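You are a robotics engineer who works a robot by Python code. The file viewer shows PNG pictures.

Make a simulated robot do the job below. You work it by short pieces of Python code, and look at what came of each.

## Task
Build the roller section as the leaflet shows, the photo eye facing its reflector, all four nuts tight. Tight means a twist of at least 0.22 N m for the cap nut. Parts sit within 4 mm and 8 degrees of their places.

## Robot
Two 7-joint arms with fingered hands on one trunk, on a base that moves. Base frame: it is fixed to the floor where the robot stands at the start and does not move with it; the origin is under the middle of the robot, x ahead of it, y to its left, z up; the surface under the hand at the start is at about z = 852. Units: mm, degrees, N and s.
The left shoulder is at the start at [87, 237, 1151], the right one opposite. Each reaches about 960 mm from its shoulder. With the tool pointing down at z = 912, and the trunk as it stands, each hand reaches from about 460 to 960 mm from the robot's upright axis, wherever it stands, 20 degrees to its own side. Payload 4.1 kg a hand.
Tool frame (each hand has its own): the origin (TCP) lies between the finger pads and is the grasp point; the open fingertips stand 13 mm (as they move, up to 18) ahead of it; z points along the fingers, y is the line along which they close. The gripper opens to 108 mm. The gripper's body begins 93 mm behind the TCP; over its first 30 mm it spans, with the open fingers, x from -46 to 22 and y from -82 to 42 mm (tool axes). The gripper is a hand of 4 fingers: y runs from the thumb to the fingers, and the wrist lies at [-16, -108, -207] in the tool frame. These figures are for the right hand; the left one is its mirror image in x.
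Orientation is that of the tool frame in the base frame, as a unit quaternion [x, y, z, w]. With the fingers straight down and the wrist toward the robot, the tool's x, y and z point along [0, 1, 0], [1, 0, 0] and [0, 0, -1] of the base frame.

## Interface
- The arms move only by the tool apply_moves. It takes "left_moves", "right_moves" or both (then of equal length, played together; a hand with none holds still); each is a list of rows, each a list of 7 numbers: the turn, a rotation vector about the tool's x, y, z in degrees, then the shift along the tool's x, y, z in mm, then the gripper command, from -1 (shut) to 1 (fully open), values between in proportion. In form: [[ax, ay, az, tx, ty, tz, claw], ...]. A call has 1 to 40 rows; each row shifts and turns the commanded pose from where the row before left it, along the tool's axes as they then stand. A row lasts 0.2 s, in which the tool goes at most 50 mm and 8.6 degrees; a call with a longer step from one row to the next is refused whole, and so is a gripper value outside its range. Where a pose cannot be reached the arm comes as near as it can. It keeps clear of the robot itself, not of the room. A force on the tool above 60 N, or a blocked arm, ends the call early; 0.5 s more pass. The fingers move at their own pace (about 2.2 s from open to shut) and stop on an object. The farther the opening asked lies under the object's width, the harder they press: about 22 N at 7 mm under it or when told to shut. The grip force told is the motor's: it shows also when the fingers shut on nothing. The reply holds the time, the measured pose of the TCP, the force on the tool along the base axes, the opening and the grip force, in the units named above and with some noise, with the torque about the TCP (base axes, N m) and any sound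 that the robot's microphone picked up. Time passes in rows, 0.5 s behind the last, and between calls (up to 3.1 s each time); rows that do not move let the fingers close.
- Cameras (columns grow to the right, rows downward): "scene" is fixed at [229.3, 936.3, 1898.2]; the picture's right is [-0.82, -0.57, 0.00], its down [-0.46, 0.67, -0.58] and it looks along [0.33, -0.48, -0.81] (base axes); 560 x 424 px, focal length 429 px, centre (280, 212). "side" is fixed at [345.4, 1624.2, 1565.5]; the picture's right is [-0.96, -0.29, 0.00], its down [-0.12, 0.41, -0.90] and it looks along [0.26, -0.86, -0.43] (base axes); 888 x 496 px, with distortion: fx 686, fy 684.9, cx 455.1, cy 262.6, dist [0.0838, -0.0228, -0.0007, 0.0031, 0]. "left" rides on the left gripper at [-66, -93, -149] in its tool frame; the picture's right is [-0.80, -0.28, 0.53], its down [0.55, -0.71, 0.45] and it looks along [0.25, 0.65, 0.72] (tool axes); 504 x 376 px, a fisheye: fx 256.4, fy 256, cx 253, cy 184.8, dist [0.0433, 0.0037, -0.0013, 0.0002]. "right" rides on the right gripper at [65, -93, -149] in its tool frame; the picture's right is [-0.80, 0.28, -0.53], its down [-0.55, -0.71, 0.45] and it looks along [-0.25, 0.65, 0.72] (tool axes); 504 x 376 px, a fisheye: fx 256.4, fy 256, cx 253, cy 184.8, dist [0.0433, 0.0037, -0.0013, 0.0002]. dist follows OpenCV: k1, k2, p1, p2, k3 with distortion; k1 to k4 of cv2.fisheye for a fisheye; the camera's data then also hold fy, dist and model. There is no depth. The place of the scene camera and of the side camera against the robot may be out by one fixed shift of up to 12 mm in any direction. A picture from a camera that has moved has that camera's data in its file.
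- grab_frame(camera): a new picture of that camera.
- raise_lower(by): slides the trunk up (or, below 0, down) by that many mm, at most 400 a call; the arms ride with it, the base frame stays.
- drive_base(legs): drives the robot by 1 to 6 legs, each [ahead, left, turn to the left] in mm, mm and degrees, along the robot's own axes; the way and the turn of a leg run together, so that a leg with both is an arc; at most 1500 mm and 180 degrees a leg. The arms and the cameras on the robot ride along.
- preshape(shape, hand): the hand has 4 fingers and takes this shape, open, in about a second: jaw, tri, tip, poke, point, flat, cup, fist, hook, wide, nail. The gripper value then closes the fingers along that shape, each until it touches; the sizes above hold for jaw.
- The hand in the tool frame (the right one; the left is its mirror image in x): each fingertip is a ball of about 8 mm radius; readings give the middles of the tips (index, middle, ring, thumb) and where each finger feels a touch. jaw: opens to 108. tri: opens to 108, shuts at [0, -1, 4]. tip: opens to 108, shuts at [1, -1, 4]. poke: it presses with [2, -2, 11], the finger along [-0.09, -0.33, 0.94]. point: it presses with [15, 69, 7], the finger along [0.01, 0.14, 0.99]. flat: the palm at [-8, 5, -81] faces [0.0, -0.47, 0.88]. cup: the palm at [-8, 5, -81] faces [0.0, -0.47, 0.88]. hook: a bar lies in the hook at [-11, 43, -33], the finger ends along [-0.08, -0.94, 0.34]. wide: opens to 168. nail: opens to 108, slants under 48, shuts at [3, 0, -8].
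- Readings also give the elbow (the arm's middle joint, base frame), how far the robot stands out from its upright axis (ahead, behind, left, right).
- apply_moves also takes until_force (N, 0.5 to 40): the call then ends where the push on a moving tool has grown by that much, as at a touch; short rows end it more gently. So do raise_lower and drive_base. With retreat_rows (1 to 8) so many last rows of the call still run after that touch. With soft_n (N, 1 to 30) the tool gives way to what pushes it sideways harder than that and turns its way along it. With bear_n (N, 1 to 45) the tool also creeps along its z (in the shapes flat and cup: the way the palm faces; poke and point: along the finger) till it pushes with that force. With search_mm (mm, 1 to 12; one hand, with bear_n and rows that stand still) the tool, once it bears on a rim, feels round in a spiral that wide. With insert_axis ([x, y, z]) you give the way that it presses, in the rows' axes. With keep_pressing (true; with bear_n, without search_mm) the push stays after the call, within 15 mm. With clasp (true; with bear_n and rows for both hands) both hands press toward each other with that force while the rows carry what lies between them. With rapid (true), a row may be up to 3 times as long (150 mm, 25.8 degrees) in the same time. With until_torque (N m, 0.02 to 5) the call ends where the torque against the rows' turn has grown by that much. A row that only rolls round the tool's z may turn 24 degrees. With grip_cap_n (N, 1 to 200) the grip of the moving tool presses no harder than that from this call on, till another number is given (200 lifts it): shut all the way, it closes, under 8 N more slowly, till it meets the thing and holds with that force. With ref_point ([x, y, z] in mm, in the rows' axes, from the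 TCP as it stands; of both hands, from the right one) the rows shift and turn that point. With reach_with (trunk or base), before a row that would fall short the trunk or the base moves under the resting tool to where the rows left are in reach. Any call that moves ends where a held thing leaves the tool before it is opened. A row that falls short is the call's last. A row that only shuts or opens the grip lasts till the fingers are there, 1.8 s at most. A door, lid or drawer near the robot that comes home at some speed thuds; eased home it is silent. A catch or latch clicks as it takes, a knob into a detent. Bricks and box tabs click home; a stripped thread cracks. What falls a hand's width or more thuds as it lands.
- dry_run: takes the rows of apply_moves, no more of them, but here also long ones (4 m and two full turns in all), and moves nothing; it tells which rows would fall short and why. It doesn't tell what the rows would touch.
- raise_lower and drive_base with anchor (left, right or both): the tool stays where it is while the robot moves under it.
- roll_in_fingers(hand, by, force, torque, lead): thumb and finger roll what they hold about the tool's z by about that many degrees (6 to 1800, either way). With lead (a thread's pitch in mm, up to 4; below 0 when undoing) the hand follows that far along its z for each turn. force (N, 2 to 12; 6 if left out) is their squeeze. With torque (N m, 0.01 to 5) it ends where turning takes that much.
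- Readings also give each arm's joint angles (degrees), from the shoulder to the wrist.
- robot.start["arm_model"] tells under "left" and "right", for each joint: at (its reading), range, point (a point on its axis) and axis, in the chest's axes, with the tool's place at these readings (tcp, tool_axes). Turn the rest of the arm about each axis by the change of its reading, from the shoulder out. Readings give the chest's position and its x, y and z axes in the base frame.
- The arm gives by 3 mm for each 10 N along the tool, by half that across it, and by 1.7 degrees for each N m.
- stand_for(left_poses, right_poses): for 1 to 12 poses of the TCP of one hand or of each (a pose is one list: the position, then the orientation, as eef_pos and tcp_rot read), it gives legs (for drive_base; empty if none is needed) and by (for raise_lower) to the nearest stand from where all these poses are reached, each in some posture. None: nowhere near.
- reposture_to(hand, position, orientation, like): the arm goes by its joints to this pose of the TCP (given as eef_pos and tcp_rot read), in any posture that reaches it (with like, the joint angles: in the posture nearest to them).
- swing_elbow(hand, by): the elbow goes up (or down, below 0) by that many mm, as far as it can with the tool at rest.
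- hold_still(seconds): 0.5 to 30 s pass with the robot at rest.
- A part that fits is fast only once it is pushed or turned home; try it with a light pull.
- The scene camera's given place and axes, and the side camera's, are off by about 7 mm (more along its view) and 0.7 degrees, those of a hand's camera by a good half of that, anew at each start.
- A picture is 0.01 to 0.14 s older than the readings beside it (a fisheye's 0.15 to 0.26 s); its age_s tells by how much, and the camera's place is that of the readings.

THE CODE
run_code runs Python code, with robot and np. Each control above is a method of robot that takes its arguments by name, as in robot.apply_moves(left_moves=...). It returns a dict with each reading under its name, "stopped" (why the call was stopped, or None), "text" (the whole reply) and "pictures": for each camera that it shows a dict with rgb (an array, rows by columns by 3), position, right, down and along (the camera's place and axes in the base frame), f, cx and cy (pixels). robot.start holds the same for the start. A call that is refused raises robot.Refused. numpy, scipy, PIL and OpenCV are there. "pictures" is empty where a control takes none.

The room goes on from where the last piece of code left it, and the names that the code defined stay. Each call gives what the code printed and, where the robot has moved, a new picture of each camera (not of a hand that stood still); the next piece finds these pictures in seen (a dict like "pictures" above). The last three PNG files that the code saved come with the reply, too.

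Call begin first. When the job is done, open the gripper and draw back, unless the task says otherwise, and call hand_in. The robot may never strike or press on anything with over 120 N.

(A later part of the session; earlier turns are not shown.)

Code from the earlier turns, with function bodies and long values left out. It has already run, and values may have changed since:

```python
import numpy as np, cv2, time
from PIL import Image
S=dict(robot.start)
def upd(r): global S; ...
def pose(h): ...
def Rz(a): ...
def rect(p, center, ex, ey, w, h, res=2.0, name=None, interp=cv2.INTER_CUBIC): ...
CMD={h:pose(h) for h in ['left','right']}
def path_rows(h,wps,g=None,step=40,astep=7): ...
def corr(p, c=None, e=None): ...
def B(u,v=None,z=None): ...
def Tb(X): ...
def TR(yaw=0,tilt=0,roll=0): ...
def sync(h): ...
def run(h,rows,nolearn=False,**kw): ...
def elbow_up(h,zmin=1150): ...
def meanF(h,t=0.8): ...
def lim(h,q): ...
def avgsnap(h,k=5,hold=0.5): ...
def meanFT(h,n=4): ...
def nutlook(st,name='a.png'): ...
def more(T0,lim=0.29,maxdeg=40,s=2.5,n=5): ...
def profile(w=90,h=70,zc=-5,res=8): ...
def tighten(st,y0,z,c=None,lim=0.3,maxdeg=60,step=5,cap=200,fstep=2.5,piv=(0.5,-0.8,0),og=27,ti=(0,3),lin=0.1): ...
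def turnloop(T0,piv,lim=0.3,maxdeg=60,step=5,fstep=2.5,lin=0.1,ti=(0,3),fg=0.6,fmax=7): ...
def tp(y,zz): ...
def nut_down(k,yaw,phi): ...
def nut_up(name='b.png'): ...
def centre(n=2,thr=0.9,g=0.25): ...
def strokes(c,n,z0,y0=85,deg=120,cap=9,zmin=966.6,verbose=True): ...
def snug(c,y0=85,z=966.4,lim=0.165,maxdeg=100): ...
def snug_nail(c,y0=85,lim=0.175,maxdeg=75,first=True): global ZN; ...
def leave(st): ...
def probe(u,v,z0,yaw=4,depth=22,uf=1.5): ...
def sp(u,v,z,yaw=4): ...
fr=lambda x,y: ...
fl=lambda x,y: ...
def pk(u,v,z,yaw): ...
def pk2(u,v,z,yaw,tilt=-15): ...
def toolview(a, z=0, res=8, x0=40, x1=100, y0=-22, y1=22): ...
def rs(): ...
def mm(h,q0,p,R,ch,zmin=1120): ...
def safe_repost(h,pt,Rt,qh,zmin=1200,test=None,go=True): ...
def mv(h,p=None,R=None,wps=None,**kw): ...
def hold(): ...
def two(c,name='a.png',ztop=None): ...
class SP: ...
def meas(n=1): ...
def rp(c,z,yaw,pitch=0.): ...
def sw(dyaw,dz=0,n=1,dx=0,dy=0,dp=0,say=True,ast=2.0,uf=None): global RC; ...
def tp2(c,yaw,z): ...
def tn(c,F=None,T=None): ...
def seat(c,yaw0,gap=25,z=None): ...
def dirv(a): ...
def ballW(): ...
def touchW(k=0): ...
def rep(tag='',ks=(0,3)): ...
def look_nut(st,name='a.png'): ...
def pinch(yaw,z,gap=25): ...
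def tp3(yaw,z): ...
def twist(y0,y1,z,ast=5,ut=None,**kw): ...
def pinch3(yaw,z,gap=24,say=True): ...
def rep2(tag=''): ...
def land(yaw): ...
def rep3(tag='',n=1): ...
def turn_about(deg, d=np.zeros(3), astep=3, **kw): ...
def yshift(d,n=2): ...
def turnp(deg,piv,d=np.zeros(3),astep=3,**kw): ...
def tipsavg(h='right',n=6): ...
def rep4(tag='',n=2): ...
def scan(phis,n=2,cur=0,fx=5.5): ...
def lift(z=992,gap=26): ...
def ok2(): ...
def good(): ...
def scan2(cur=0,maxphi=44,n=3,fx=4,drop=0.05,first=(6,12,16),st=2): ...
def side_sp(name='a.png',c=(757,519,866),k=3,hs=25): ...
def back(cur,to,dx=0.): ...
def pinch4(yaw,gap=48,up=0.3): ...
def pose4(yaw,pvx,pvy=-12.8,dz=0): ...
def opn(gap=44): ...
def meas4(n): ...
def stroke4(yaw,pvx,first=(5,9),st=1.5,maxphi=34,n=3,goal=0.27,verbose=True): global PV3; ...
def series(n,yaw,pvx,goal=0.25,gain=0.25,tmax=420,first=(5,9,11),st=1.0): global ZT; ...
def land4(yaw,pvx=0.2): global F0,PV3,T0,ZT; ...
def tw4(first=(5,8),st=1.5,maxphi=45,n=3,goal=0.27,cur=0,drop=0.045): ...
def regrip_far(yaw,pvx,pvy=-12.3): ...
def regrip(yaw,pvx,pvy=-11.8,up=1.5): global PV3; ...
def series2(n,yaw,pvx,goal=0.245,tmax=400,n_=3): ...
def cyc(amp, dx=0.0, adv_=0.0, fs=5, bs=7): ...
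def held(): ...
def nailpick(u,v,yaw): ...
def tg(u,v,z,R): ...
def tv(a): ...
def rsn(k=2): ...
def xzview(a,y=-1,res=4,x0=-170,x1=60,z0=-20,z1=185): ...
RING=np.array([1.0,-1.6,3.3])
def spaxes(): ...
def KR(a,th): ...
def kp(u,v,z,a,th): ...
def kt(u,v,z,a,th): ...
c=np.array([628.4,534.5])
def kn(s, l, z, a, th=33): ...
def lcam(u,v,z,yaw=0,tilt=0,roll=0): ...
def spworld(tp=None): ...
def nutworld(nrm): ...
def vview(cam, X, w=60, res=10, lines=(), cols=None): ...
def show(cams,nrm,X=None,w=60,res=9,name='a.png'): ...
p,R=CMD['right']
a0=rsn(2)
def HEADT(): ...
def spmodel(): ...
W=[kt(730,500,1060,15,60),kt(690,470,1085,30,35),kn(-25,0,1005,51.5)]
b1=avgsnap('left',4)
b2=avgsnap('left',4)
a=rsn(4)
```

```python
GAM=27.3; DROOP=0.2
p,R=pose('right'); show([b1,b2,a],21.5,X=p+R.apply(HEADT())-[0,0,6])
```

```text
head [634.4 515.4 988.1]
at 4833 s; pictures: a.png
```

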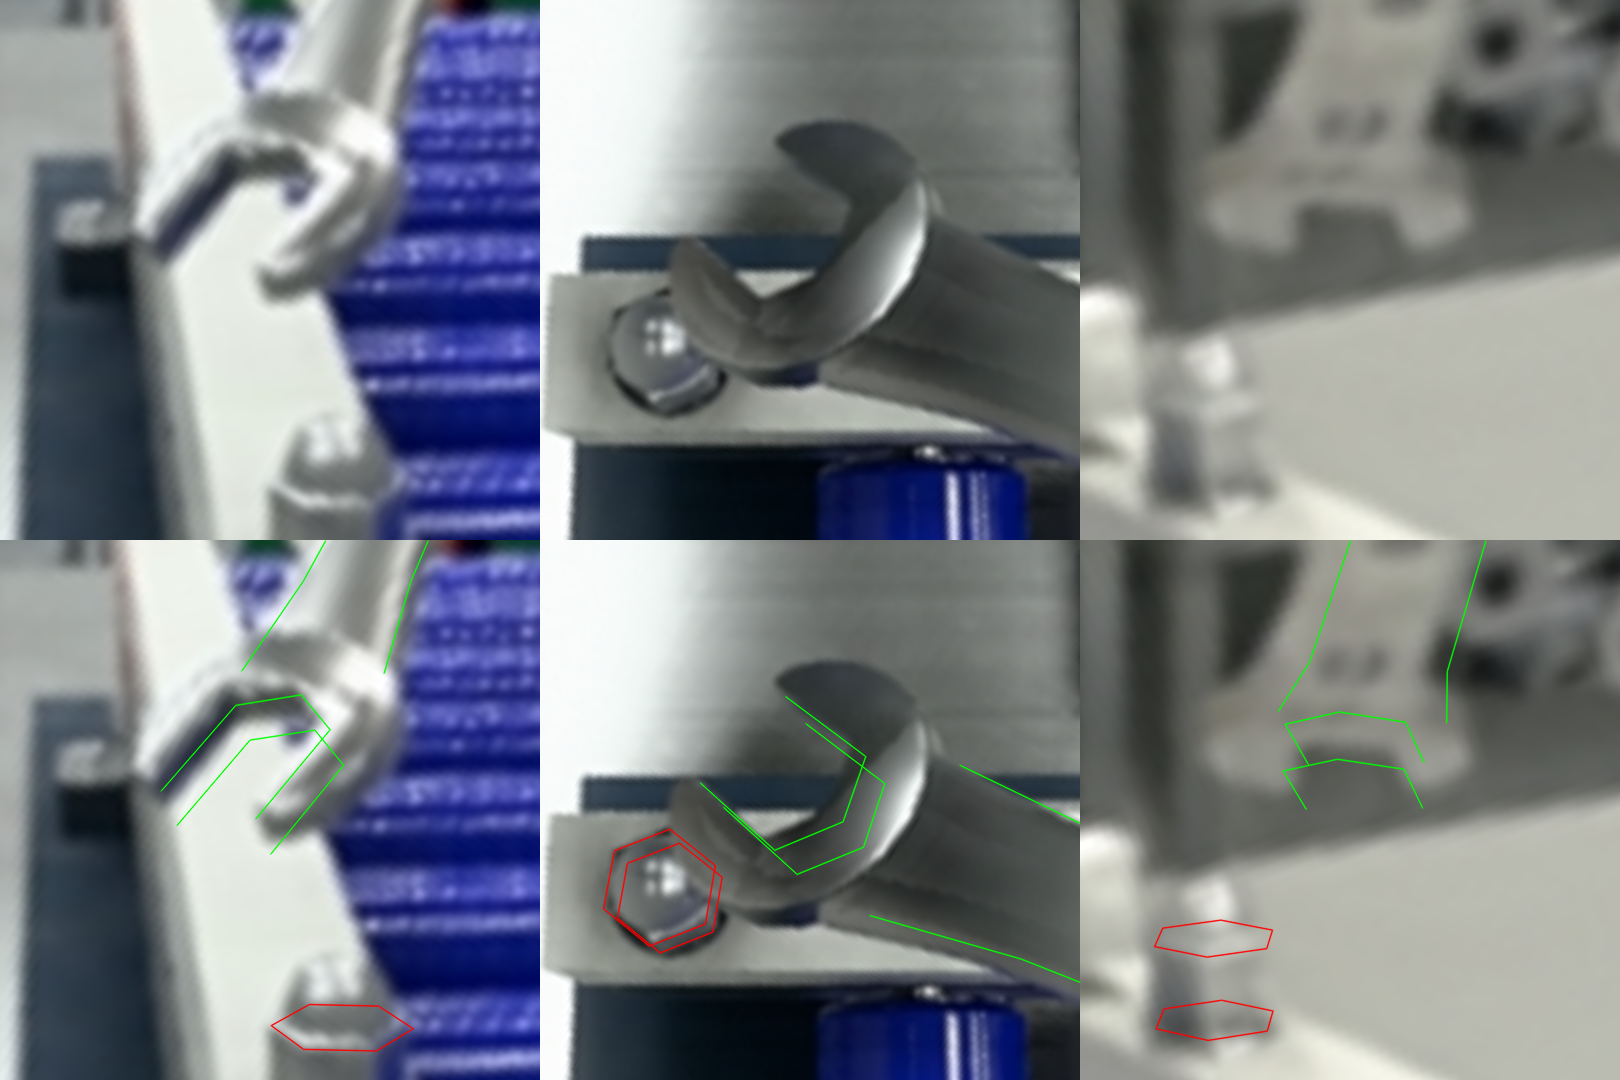

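```python
DROOP=-0.4; SL=150.
def HEADT(): return RING+spaxes().apply([SL*np.sin(np.radians(15)),0,SL*np.cos(np.radians(15))])
mv('right',*kn(-22,0,985,51.5),step=8,astep=3,quiet=True)
r=mv('right',*kn(-22,0,964,51.5),step=4,astep=3,until_force=1.5); print(hold())
mv('left',*lcam(603,520,1090),step=8,quiet=True)
b2=avgsnap('left',4); a=rsn(4)
show([b2,a],21.5,w=50,res=12)
```

```text
right t=4836.1 pos=[ 616.9  317.  1045.3] eul=[ 27.6  -56.44  43.53] F=[0.1, -0.2, -1.0] T=[-0.07, 0.03, 0.03] gap=0.0 gf=17.0 elb=[ 243.   60. 1220.] stop=None 
([[2.1, 4.2, -1.9], None, [1.9, -3.5, 0.9]], 0.0, 17.0)
head [612.8 518.5 963.8]
at 4838 s; pictures: scene, right, left, side, a.png
```

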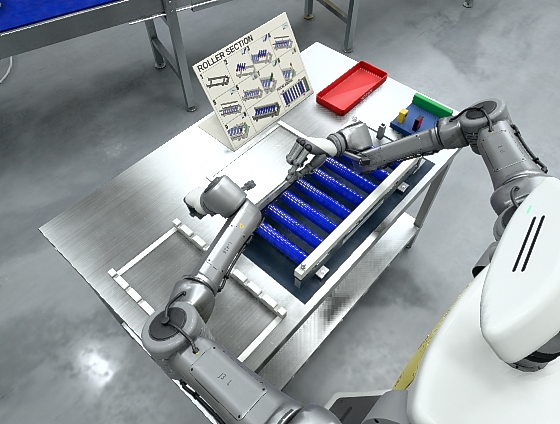

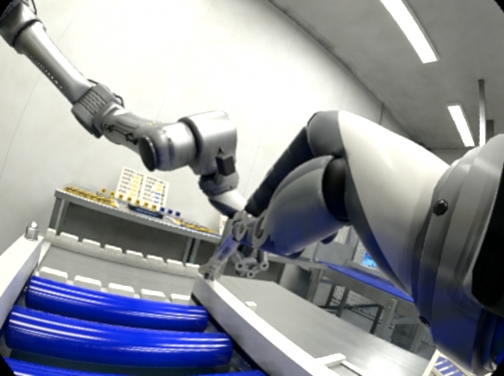

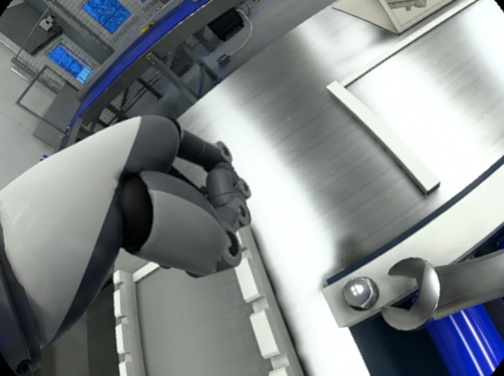

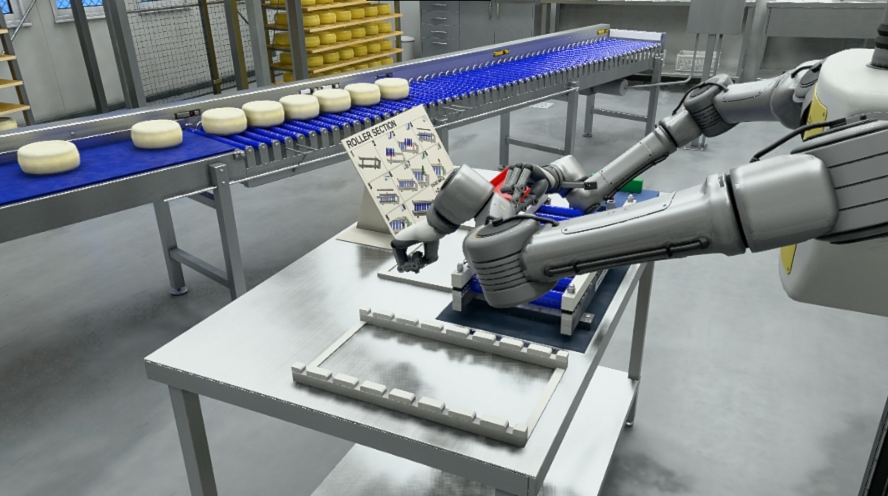

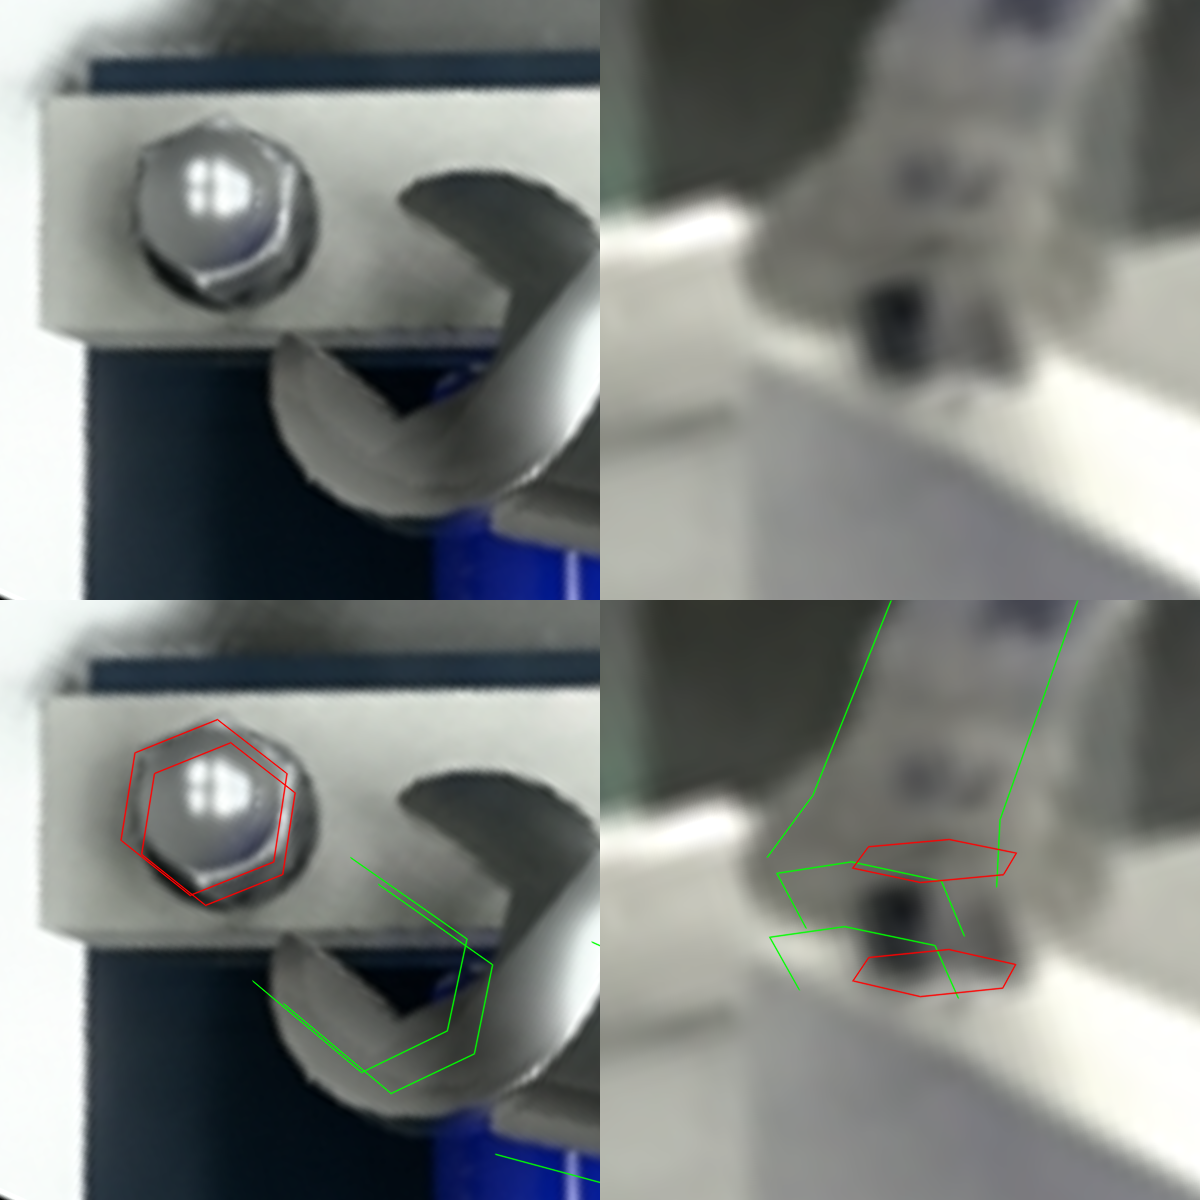

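```python
def topv(b,a_=51.5,z=961,s0=-38,s1=14,hw=20,res=14):
    an=np.radians(a_); j=B(np.cos(an),np.sin(an),0); g=B(-np.sin(an),np.cos(an),0)
    im=rect(corr(b),B(*c,z)+j*(s0+s1)/2,-g,-j,2*hw,s1-s0,res).copy()
    for s in range(int(np.ceil(s0/5)*5),s1,5):
        for l in range(-15,16,5): cv2.circle(im,(int((hw-l)*res),int((s1-s)*res)),1,(255,0,0),-1)
        cv2.putText(im,str(s),(2,int((s1-s)*res)+4),0,0.4,(255,0,0),1)
    for l in range(-15,16,5): cv2.putText(im,str(l),(int((hw-l)*res)-8,12),0,0.4,(255,0,0),1)
    return im
upd(robot.hold_still(seconds=3)); b3=avgsnap('left',3,0)
upd(robot.hold_still(seconds=3)); b4=avgsnap('left',3,0); print(hold(),S['right_fingertips'])
Image.fromarray(np.hstack([topv(b2),topv(b3),topv(b4)])).save('a.png')
```

```text
([[2.5, 4.7, -0.9], None, [1.4, -3.3, 0.7]], 0.0, 17.4) [[3.7, 4.5, 4.5], [-9.3, -3.1, -62.0], [-27.1, -5.2, -71.2], [1.0, -6.8, 1.9]]
at 4844 s; pictures: scene, side, a.png
```

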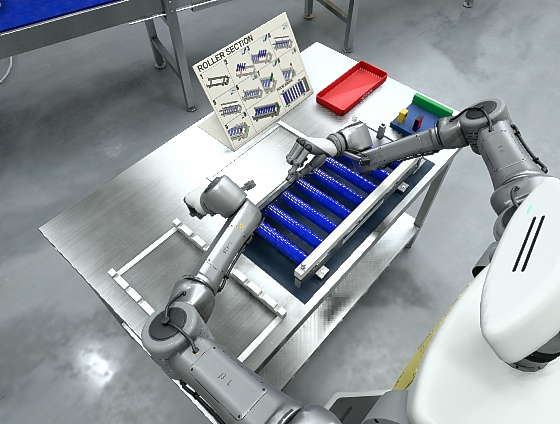

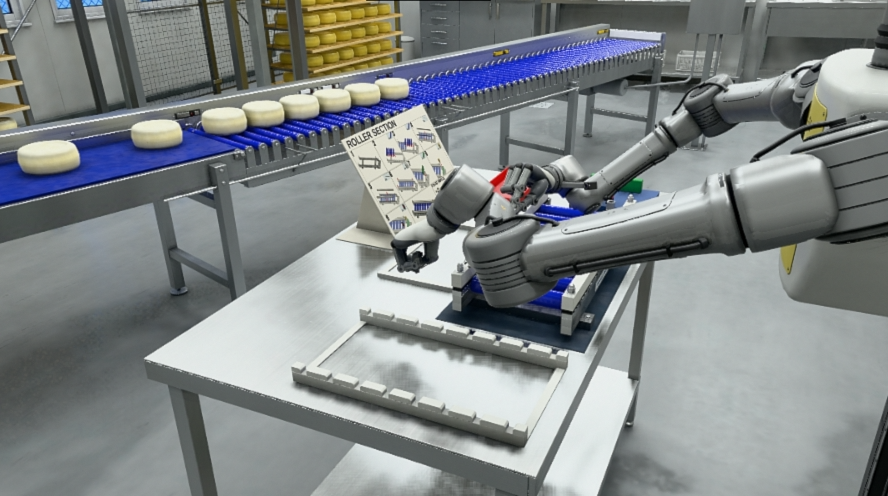

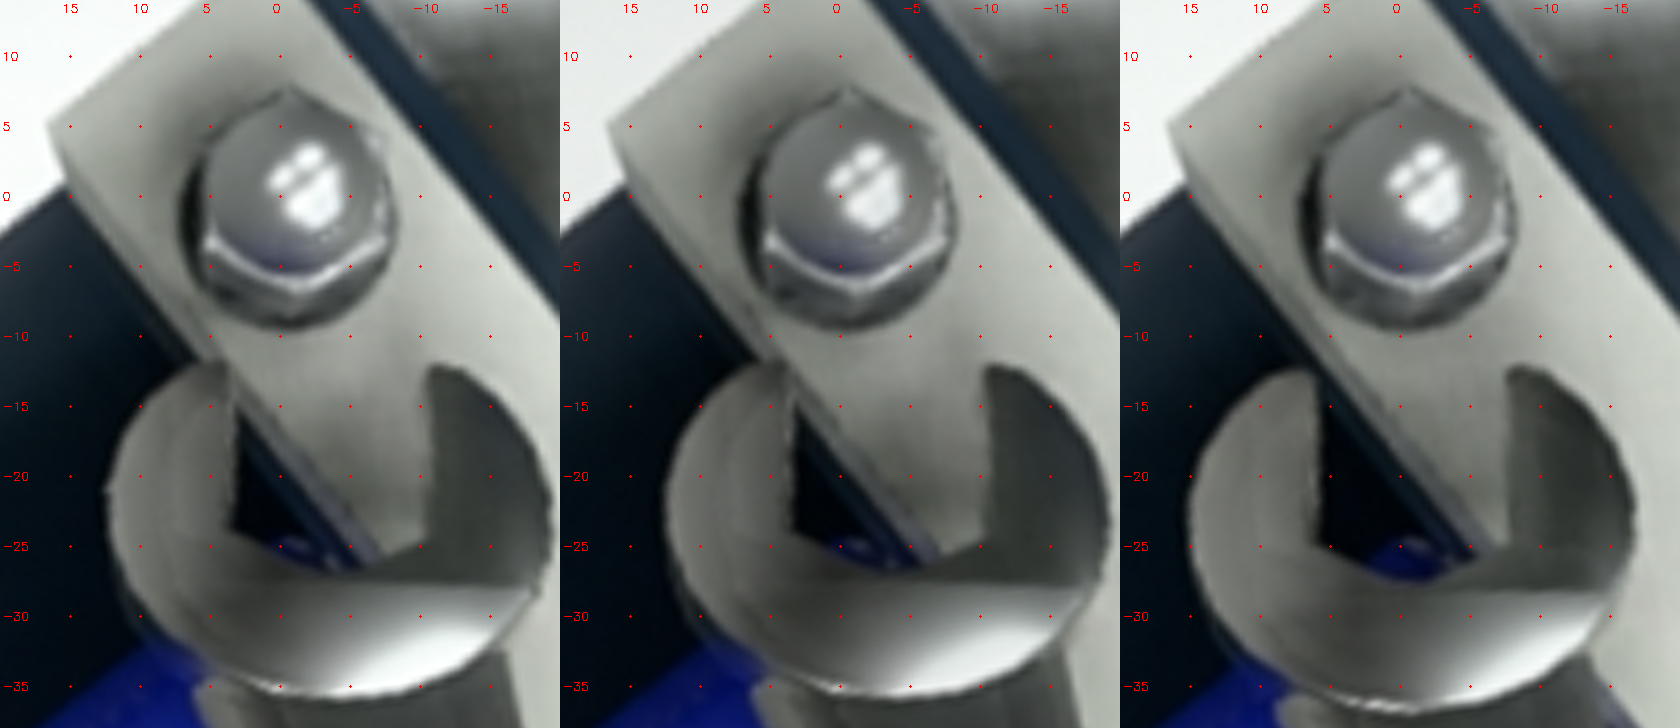

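```python
F0,T0=meanFT('right',4); print(F0,T0)
def kmove(ds,dl=0,dz=0,a_=51.5,uf=2.5,st=2.0):
    an=np.radians(a_); d=B(ds*np.cos(an)-dl*np.sin(an),ds*np.sin(an)+dl*np.cos(an),dz)
    p,R=CMD['right']; r=run('right',path_rows('right',[(p+d,R)],step=st),nolearn=True,**({'until_force':uf} if uf else {}))
    return r
r=kmove(7,0,-1.5); b3=avgsnap('left',2,0)
r=kmove(15,0,0,st=1.5); print(r['stopped'],S['right_wrist_force'],hold())
b4=avgsnap('left',3,0); a=rsn(3)
Image.fromarray(np.hstack([topv(b3),topv(b4),vview(a,B(*c,962),52,14)[0]])).save('a.png')
```

```text
[ 0.    0.01 -0.86] [-0.05  0.02  0.  ]
None [0.7, 0.1, -0.7] ([[3.3, 3.9, -1.5], None, [1.8, -2.4, 0.7]], 0.0, 17.3)
at 4850 s; pictures: scene, right, side, a.png
```

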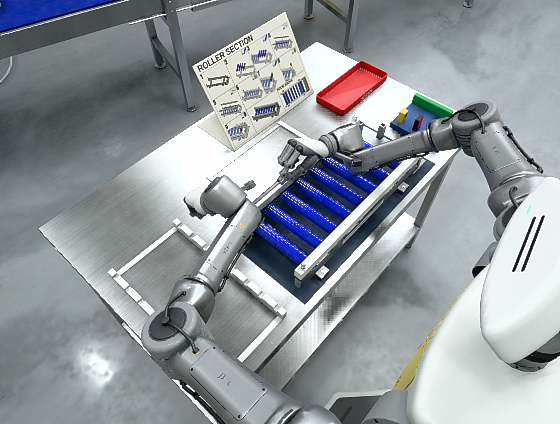

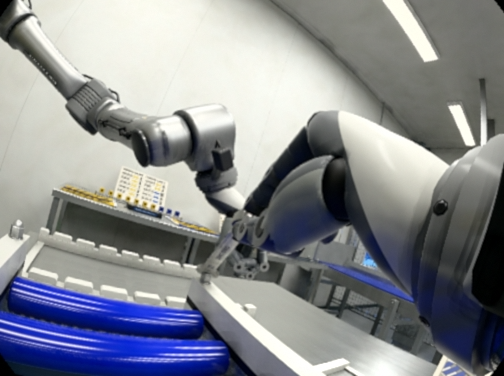

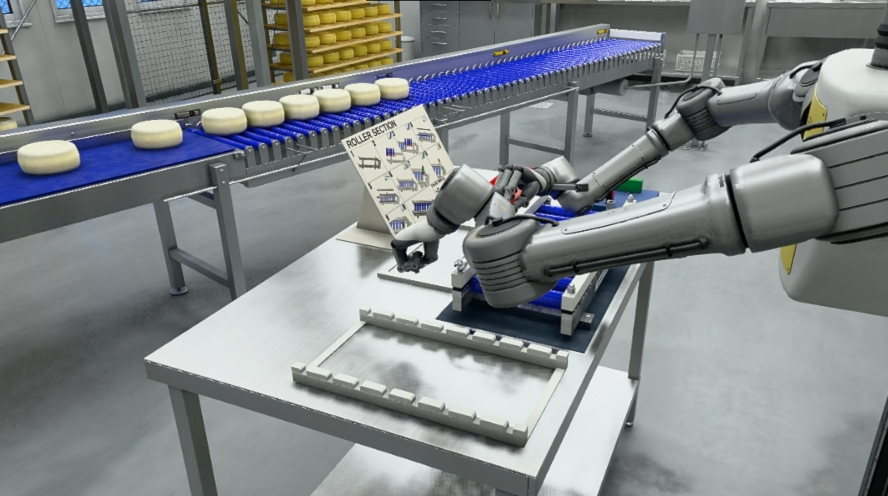

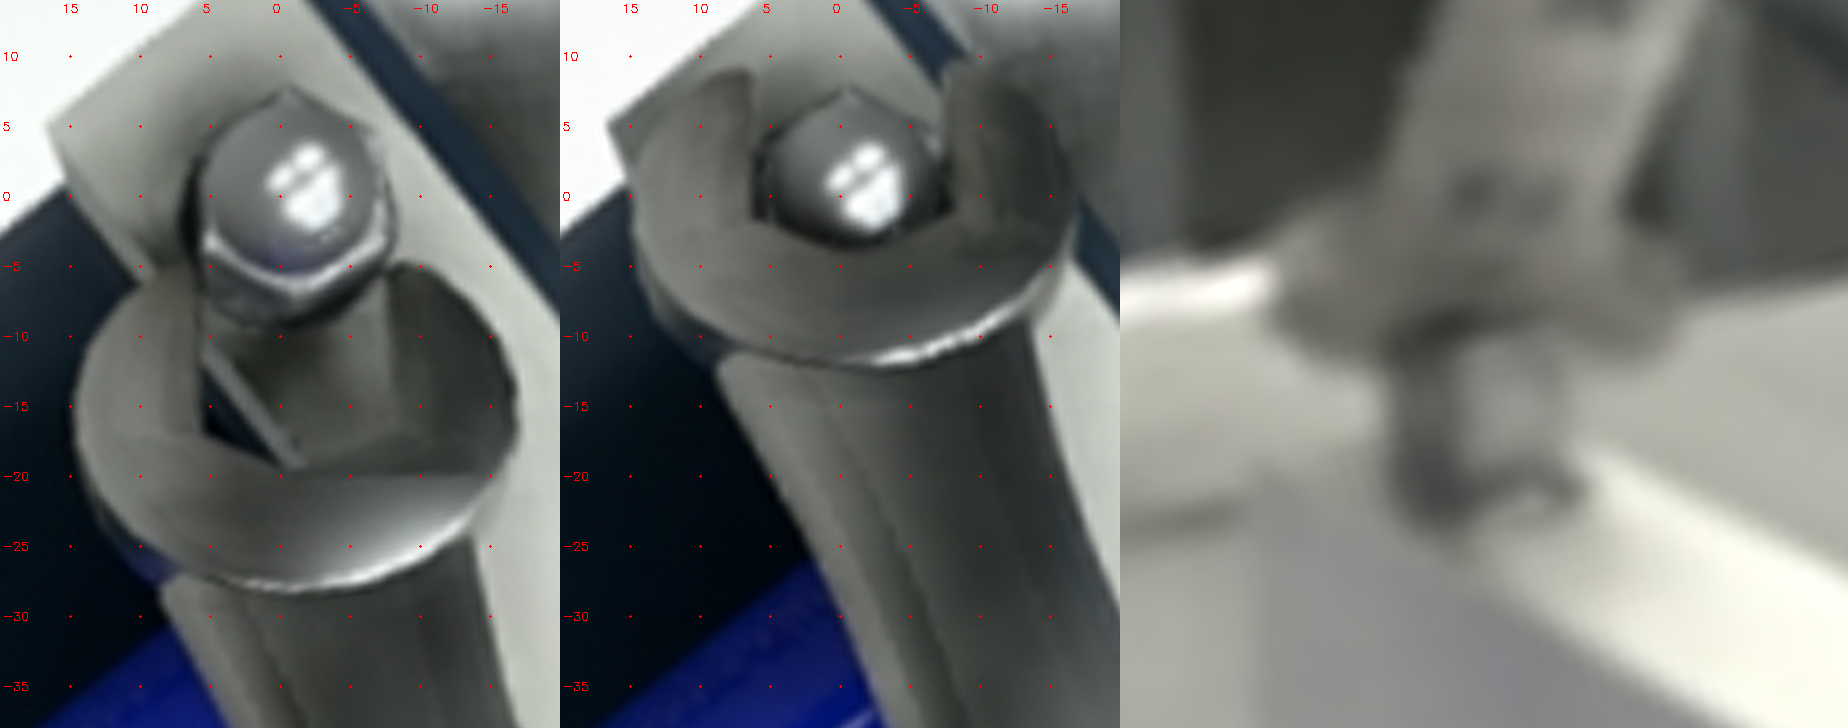

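```python
r=kmove(-0.5,0,-3.5,st=0.7,uf=1.5); print(r['stopped'],meanF('right',1.0)-F0,hold())
b4=avgsnap('left',3,0); a=rsn(3)
Image.fromarray(np.hstack([topv(b4),vview(a,B(*c,962),52,14)[0]])).save('a.png')
```

```text
stopped in row 6 (right hand): the force on the tool changed by as much as was asked; the commanded pose now lies on the row's line, as far along as the tool got [-0.42 -0.18  0.76] ([[2.0, 4.3, -0.6], None, [2.3, -2.0, 0.9]], 0.0, 17.2)
at 4853 s; pictures: scene, side, a.png
```

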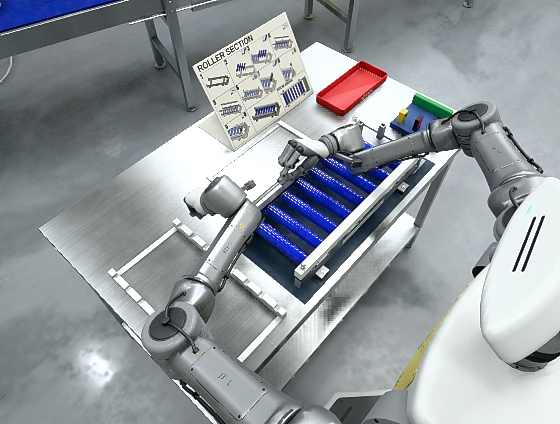

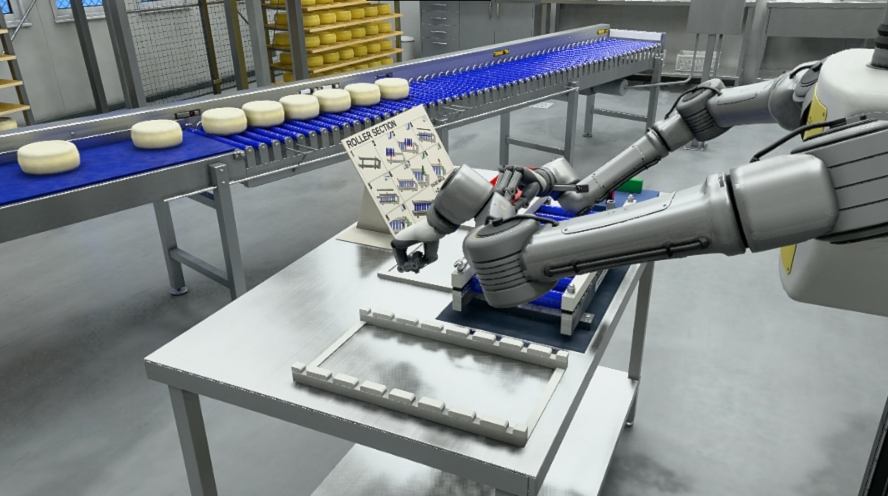

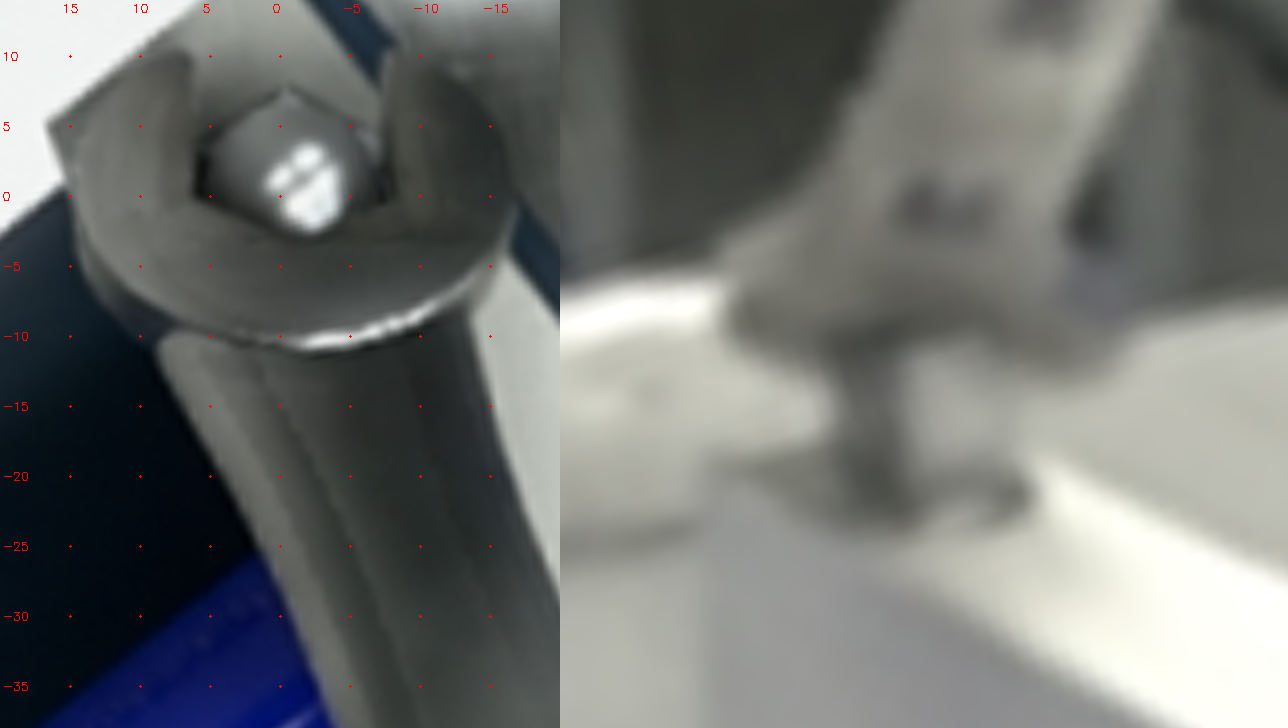

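```python
r=kmove(-3.0,0,0,st=0.7,uf=None); print(r['stopped'],meanF('right',1.0)-F0,hold())
b4=avgsnap('left',3,0); a=rsn(3)
Image.fromarray(np.hstack([topv(b4),vview(a,B(*c,962),52,14)[0]])).save('a.png')
```

```text
None [-0.08 -0.11  0.05] ([[3.0, 3.2, -2.6], None, [2.2, -3.9, 0.0]], 0.0, 16.9)
at 4855 s; pictures: scene, side, a.png
```

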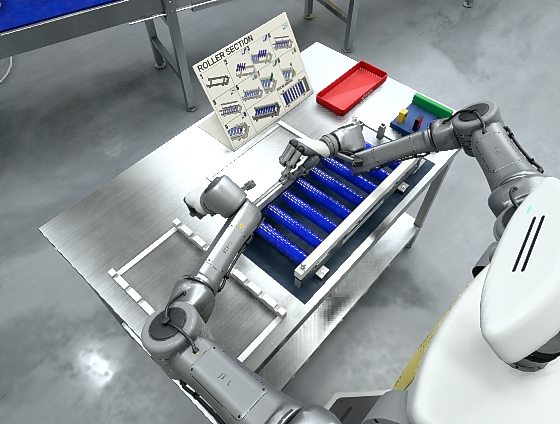

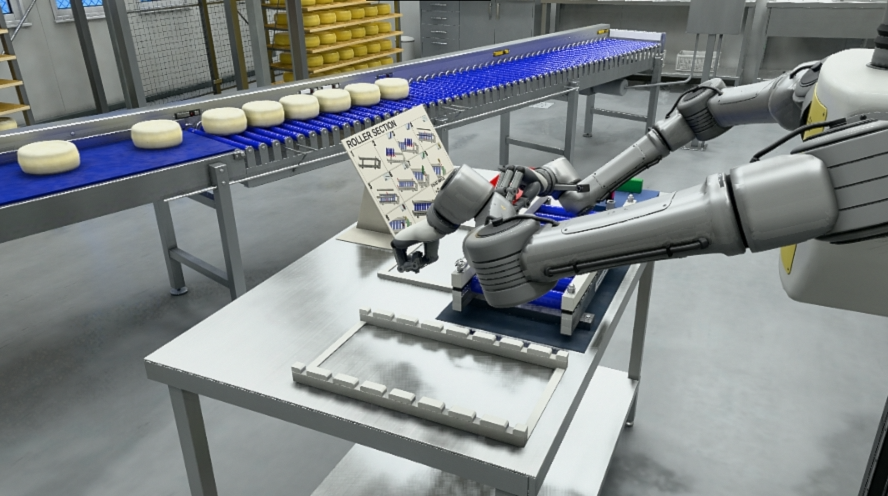

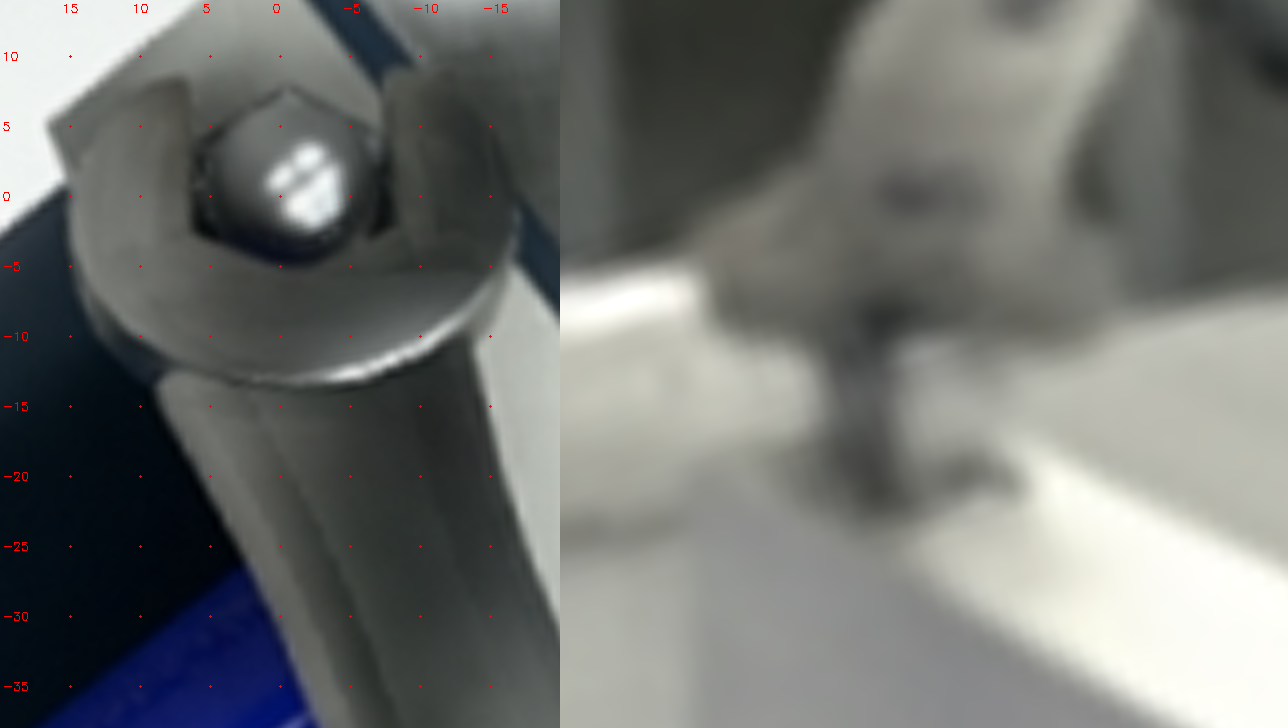

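```python
print(Tb(pose('right')[0]))
r=kmove(-0.7,0,-5.5,st=0.7,uf=2.0); print(r['stopped'],meanF('right',1.0)-F0,hold(),Tb(pose('right')[0]))
b4=avgsnap('left',3,0); a=rsn(3)
Image.fromarray(np.hstack([topv(b4),vview(a,B(*c,962),52,14)[0]])).save('a.png')
```

```text
[ 582.65  409.76 1044.1 ]
None [-0.15 -0.29  0.84] ([[1.8, 2.7, 0.9], None, [2.0, -2.5, -0.4]], 0.0, 17.0) [ 580.79  410.82 1039.1 ]
at 4858 s; pictures: scene, right, side, a.png
```

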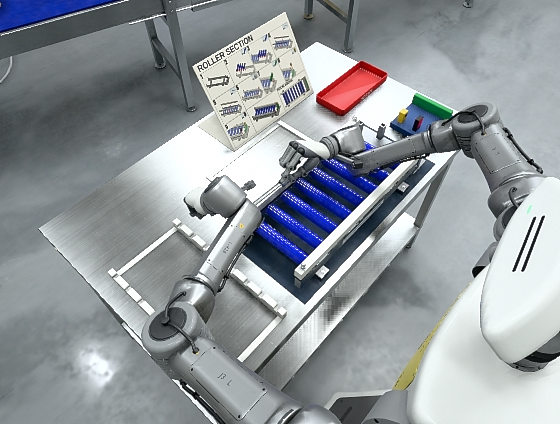

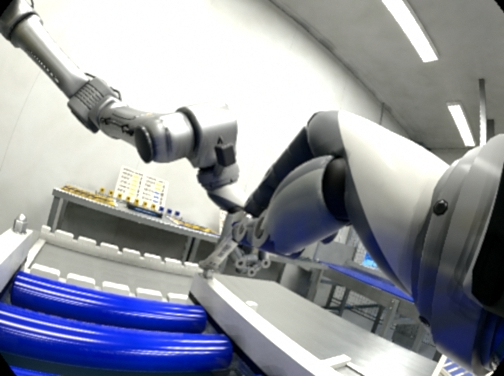

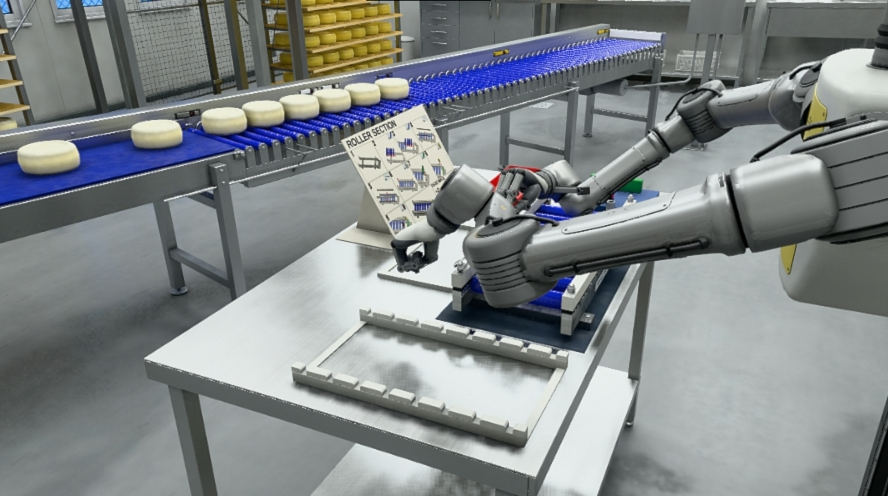

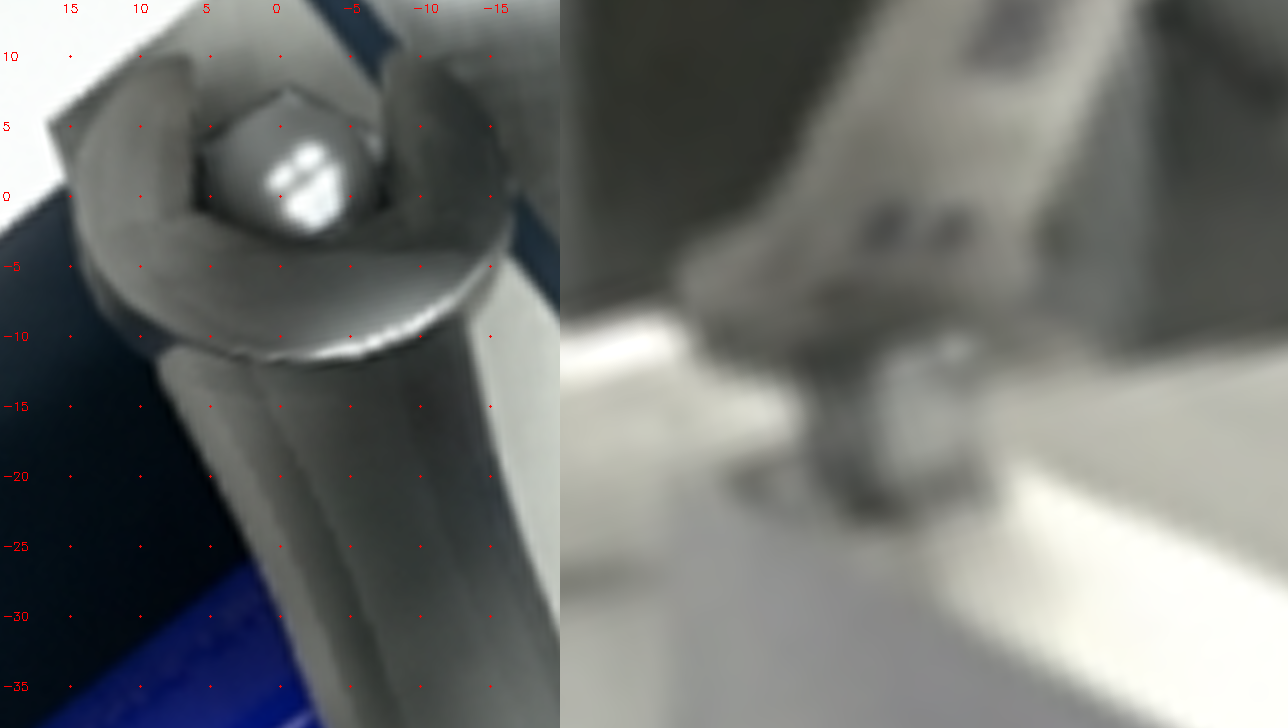

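```python
r=kmove(-9,0,0,st=1.5,uf=None); b3=avgsnap('left',2,0); a0=rsn(3)
r=kmove(-11,0,0,st=2,uf=None); print(r['stopped'],meanF('right',1.0)-F0,hold(),Tb(pose('right')[0]))
b4=avgsnap('left',3,0); a=rsn(3)
Image.fromarray(np.hstack([topv(b3,res=10),vview(a0,B(*c,962),52,10)[0],topv(b4,res=10),vview(a,B(*c,962),52,10)[0]])).save('a.png')
```

```text
None [-0.    0.02  0.33] ([[3.1, 2.5, -0.9], None, [1.4, -2.4, 1.2]], 0.0, 16.5) [ 568.33  394.   1038.1 ]
at 4863 s; pictures: scene, right, side, a.png
```

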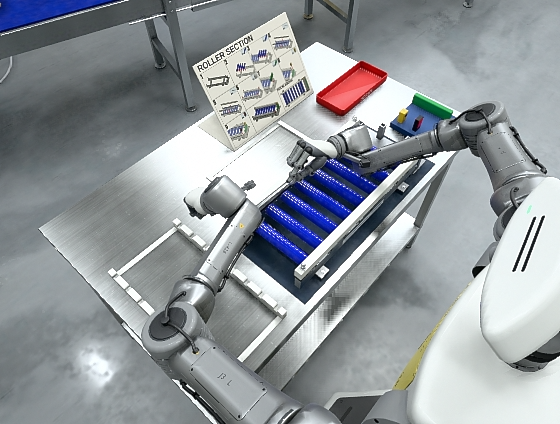

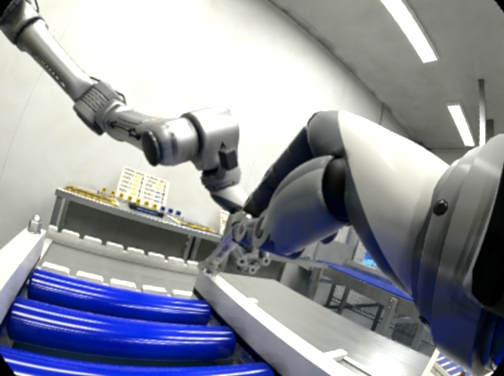

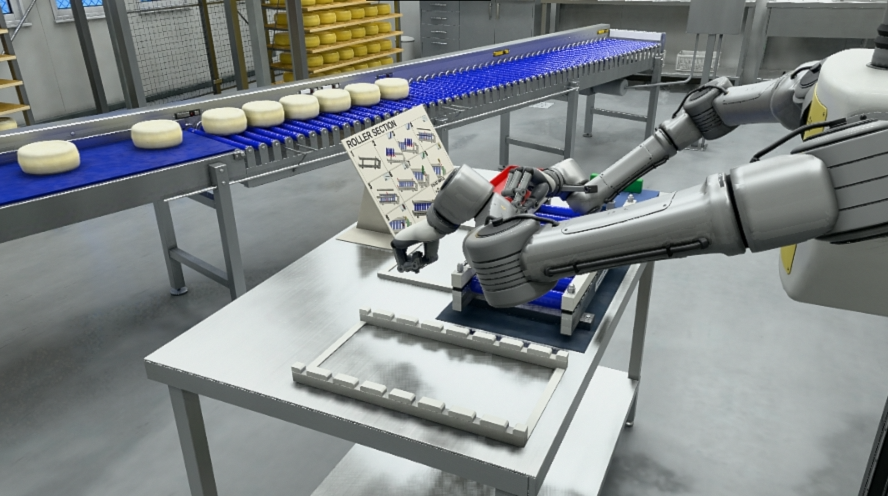

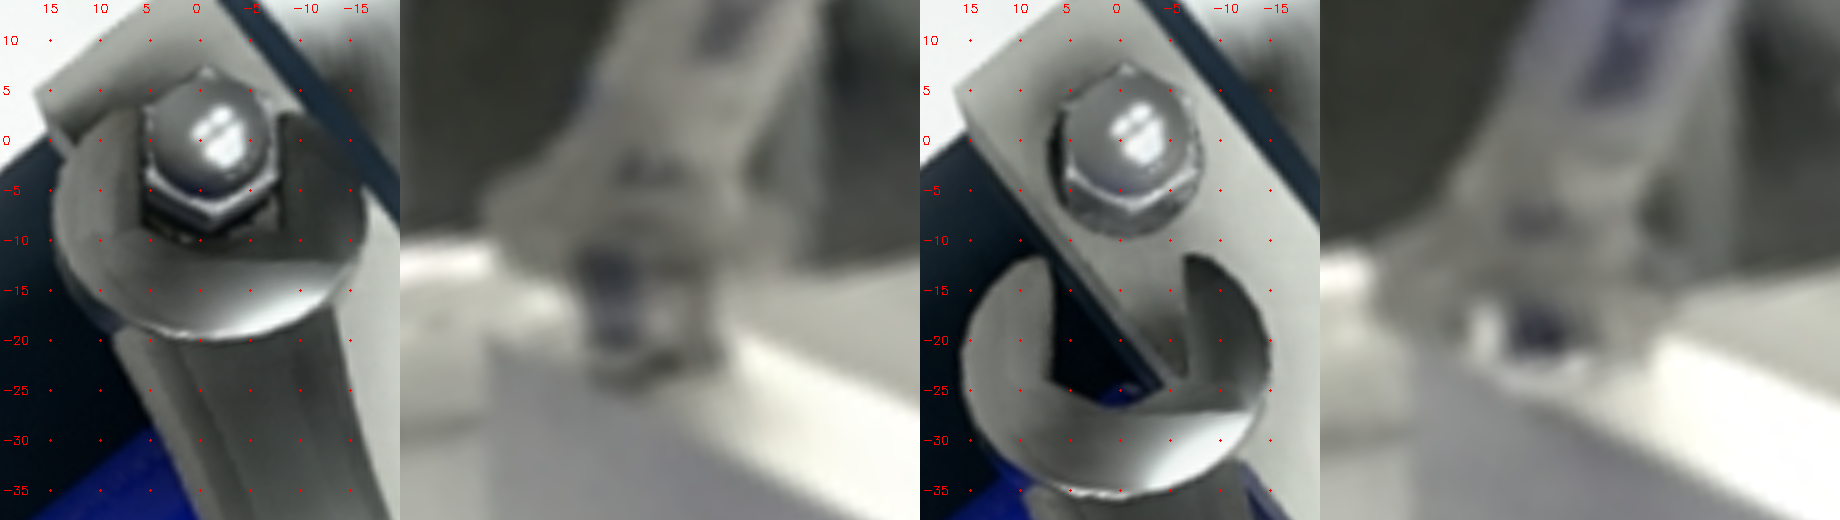

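```python
AA=51.5
def kturn(deg,st=1.0,**kw):
    # turn the hand about the nut axis, ccw positive
    global AA
    p,R=CMD['right']; cc=B(*c,0); n=max(1,int(np.ceil(abs(deg)/st))); wps=[]
    for i in range(1,n+1):
        Q=Rz(deg*i/n); wps.append((cc+Q.apply(p-cc),Q*R))
    AA+=deg
    return run('right',path_rows('right',wps,astep=8),nolearn=True,**kw)
kturn(2.2); r=kmove(4,-0.3,0.5,a_=AA,uf=None)
b3=avgsnap('left',2,0)
r=kmove(14,0,0,a_=AA,st=1.0,uf=3.0); print(r['stopped'],meanF('right',1.0)-F0,hold(),Tb(pose('right')[0]))
b4=avgsnap('left',3,0); a=rsn(3)
Image.fromarray(np.hstack([topv(b3,AA),topv(b4,AA),vview(a,B(*c,962),52,14)[0]])).save('a.png')
```

```text
stopped in row 10 (right hand): the force on the tool changed by as much as was asked; the commanded pose now lies on the row's line, as far along as the tool got [-0.75 -1.54  1.27] ([None, None, [2.8, -2.9, 2.2]], 0.0, 16.8) [ 581.11  402.49 1038.3 ]
at 4868 s; pictures: scene, right, side, a.png
```

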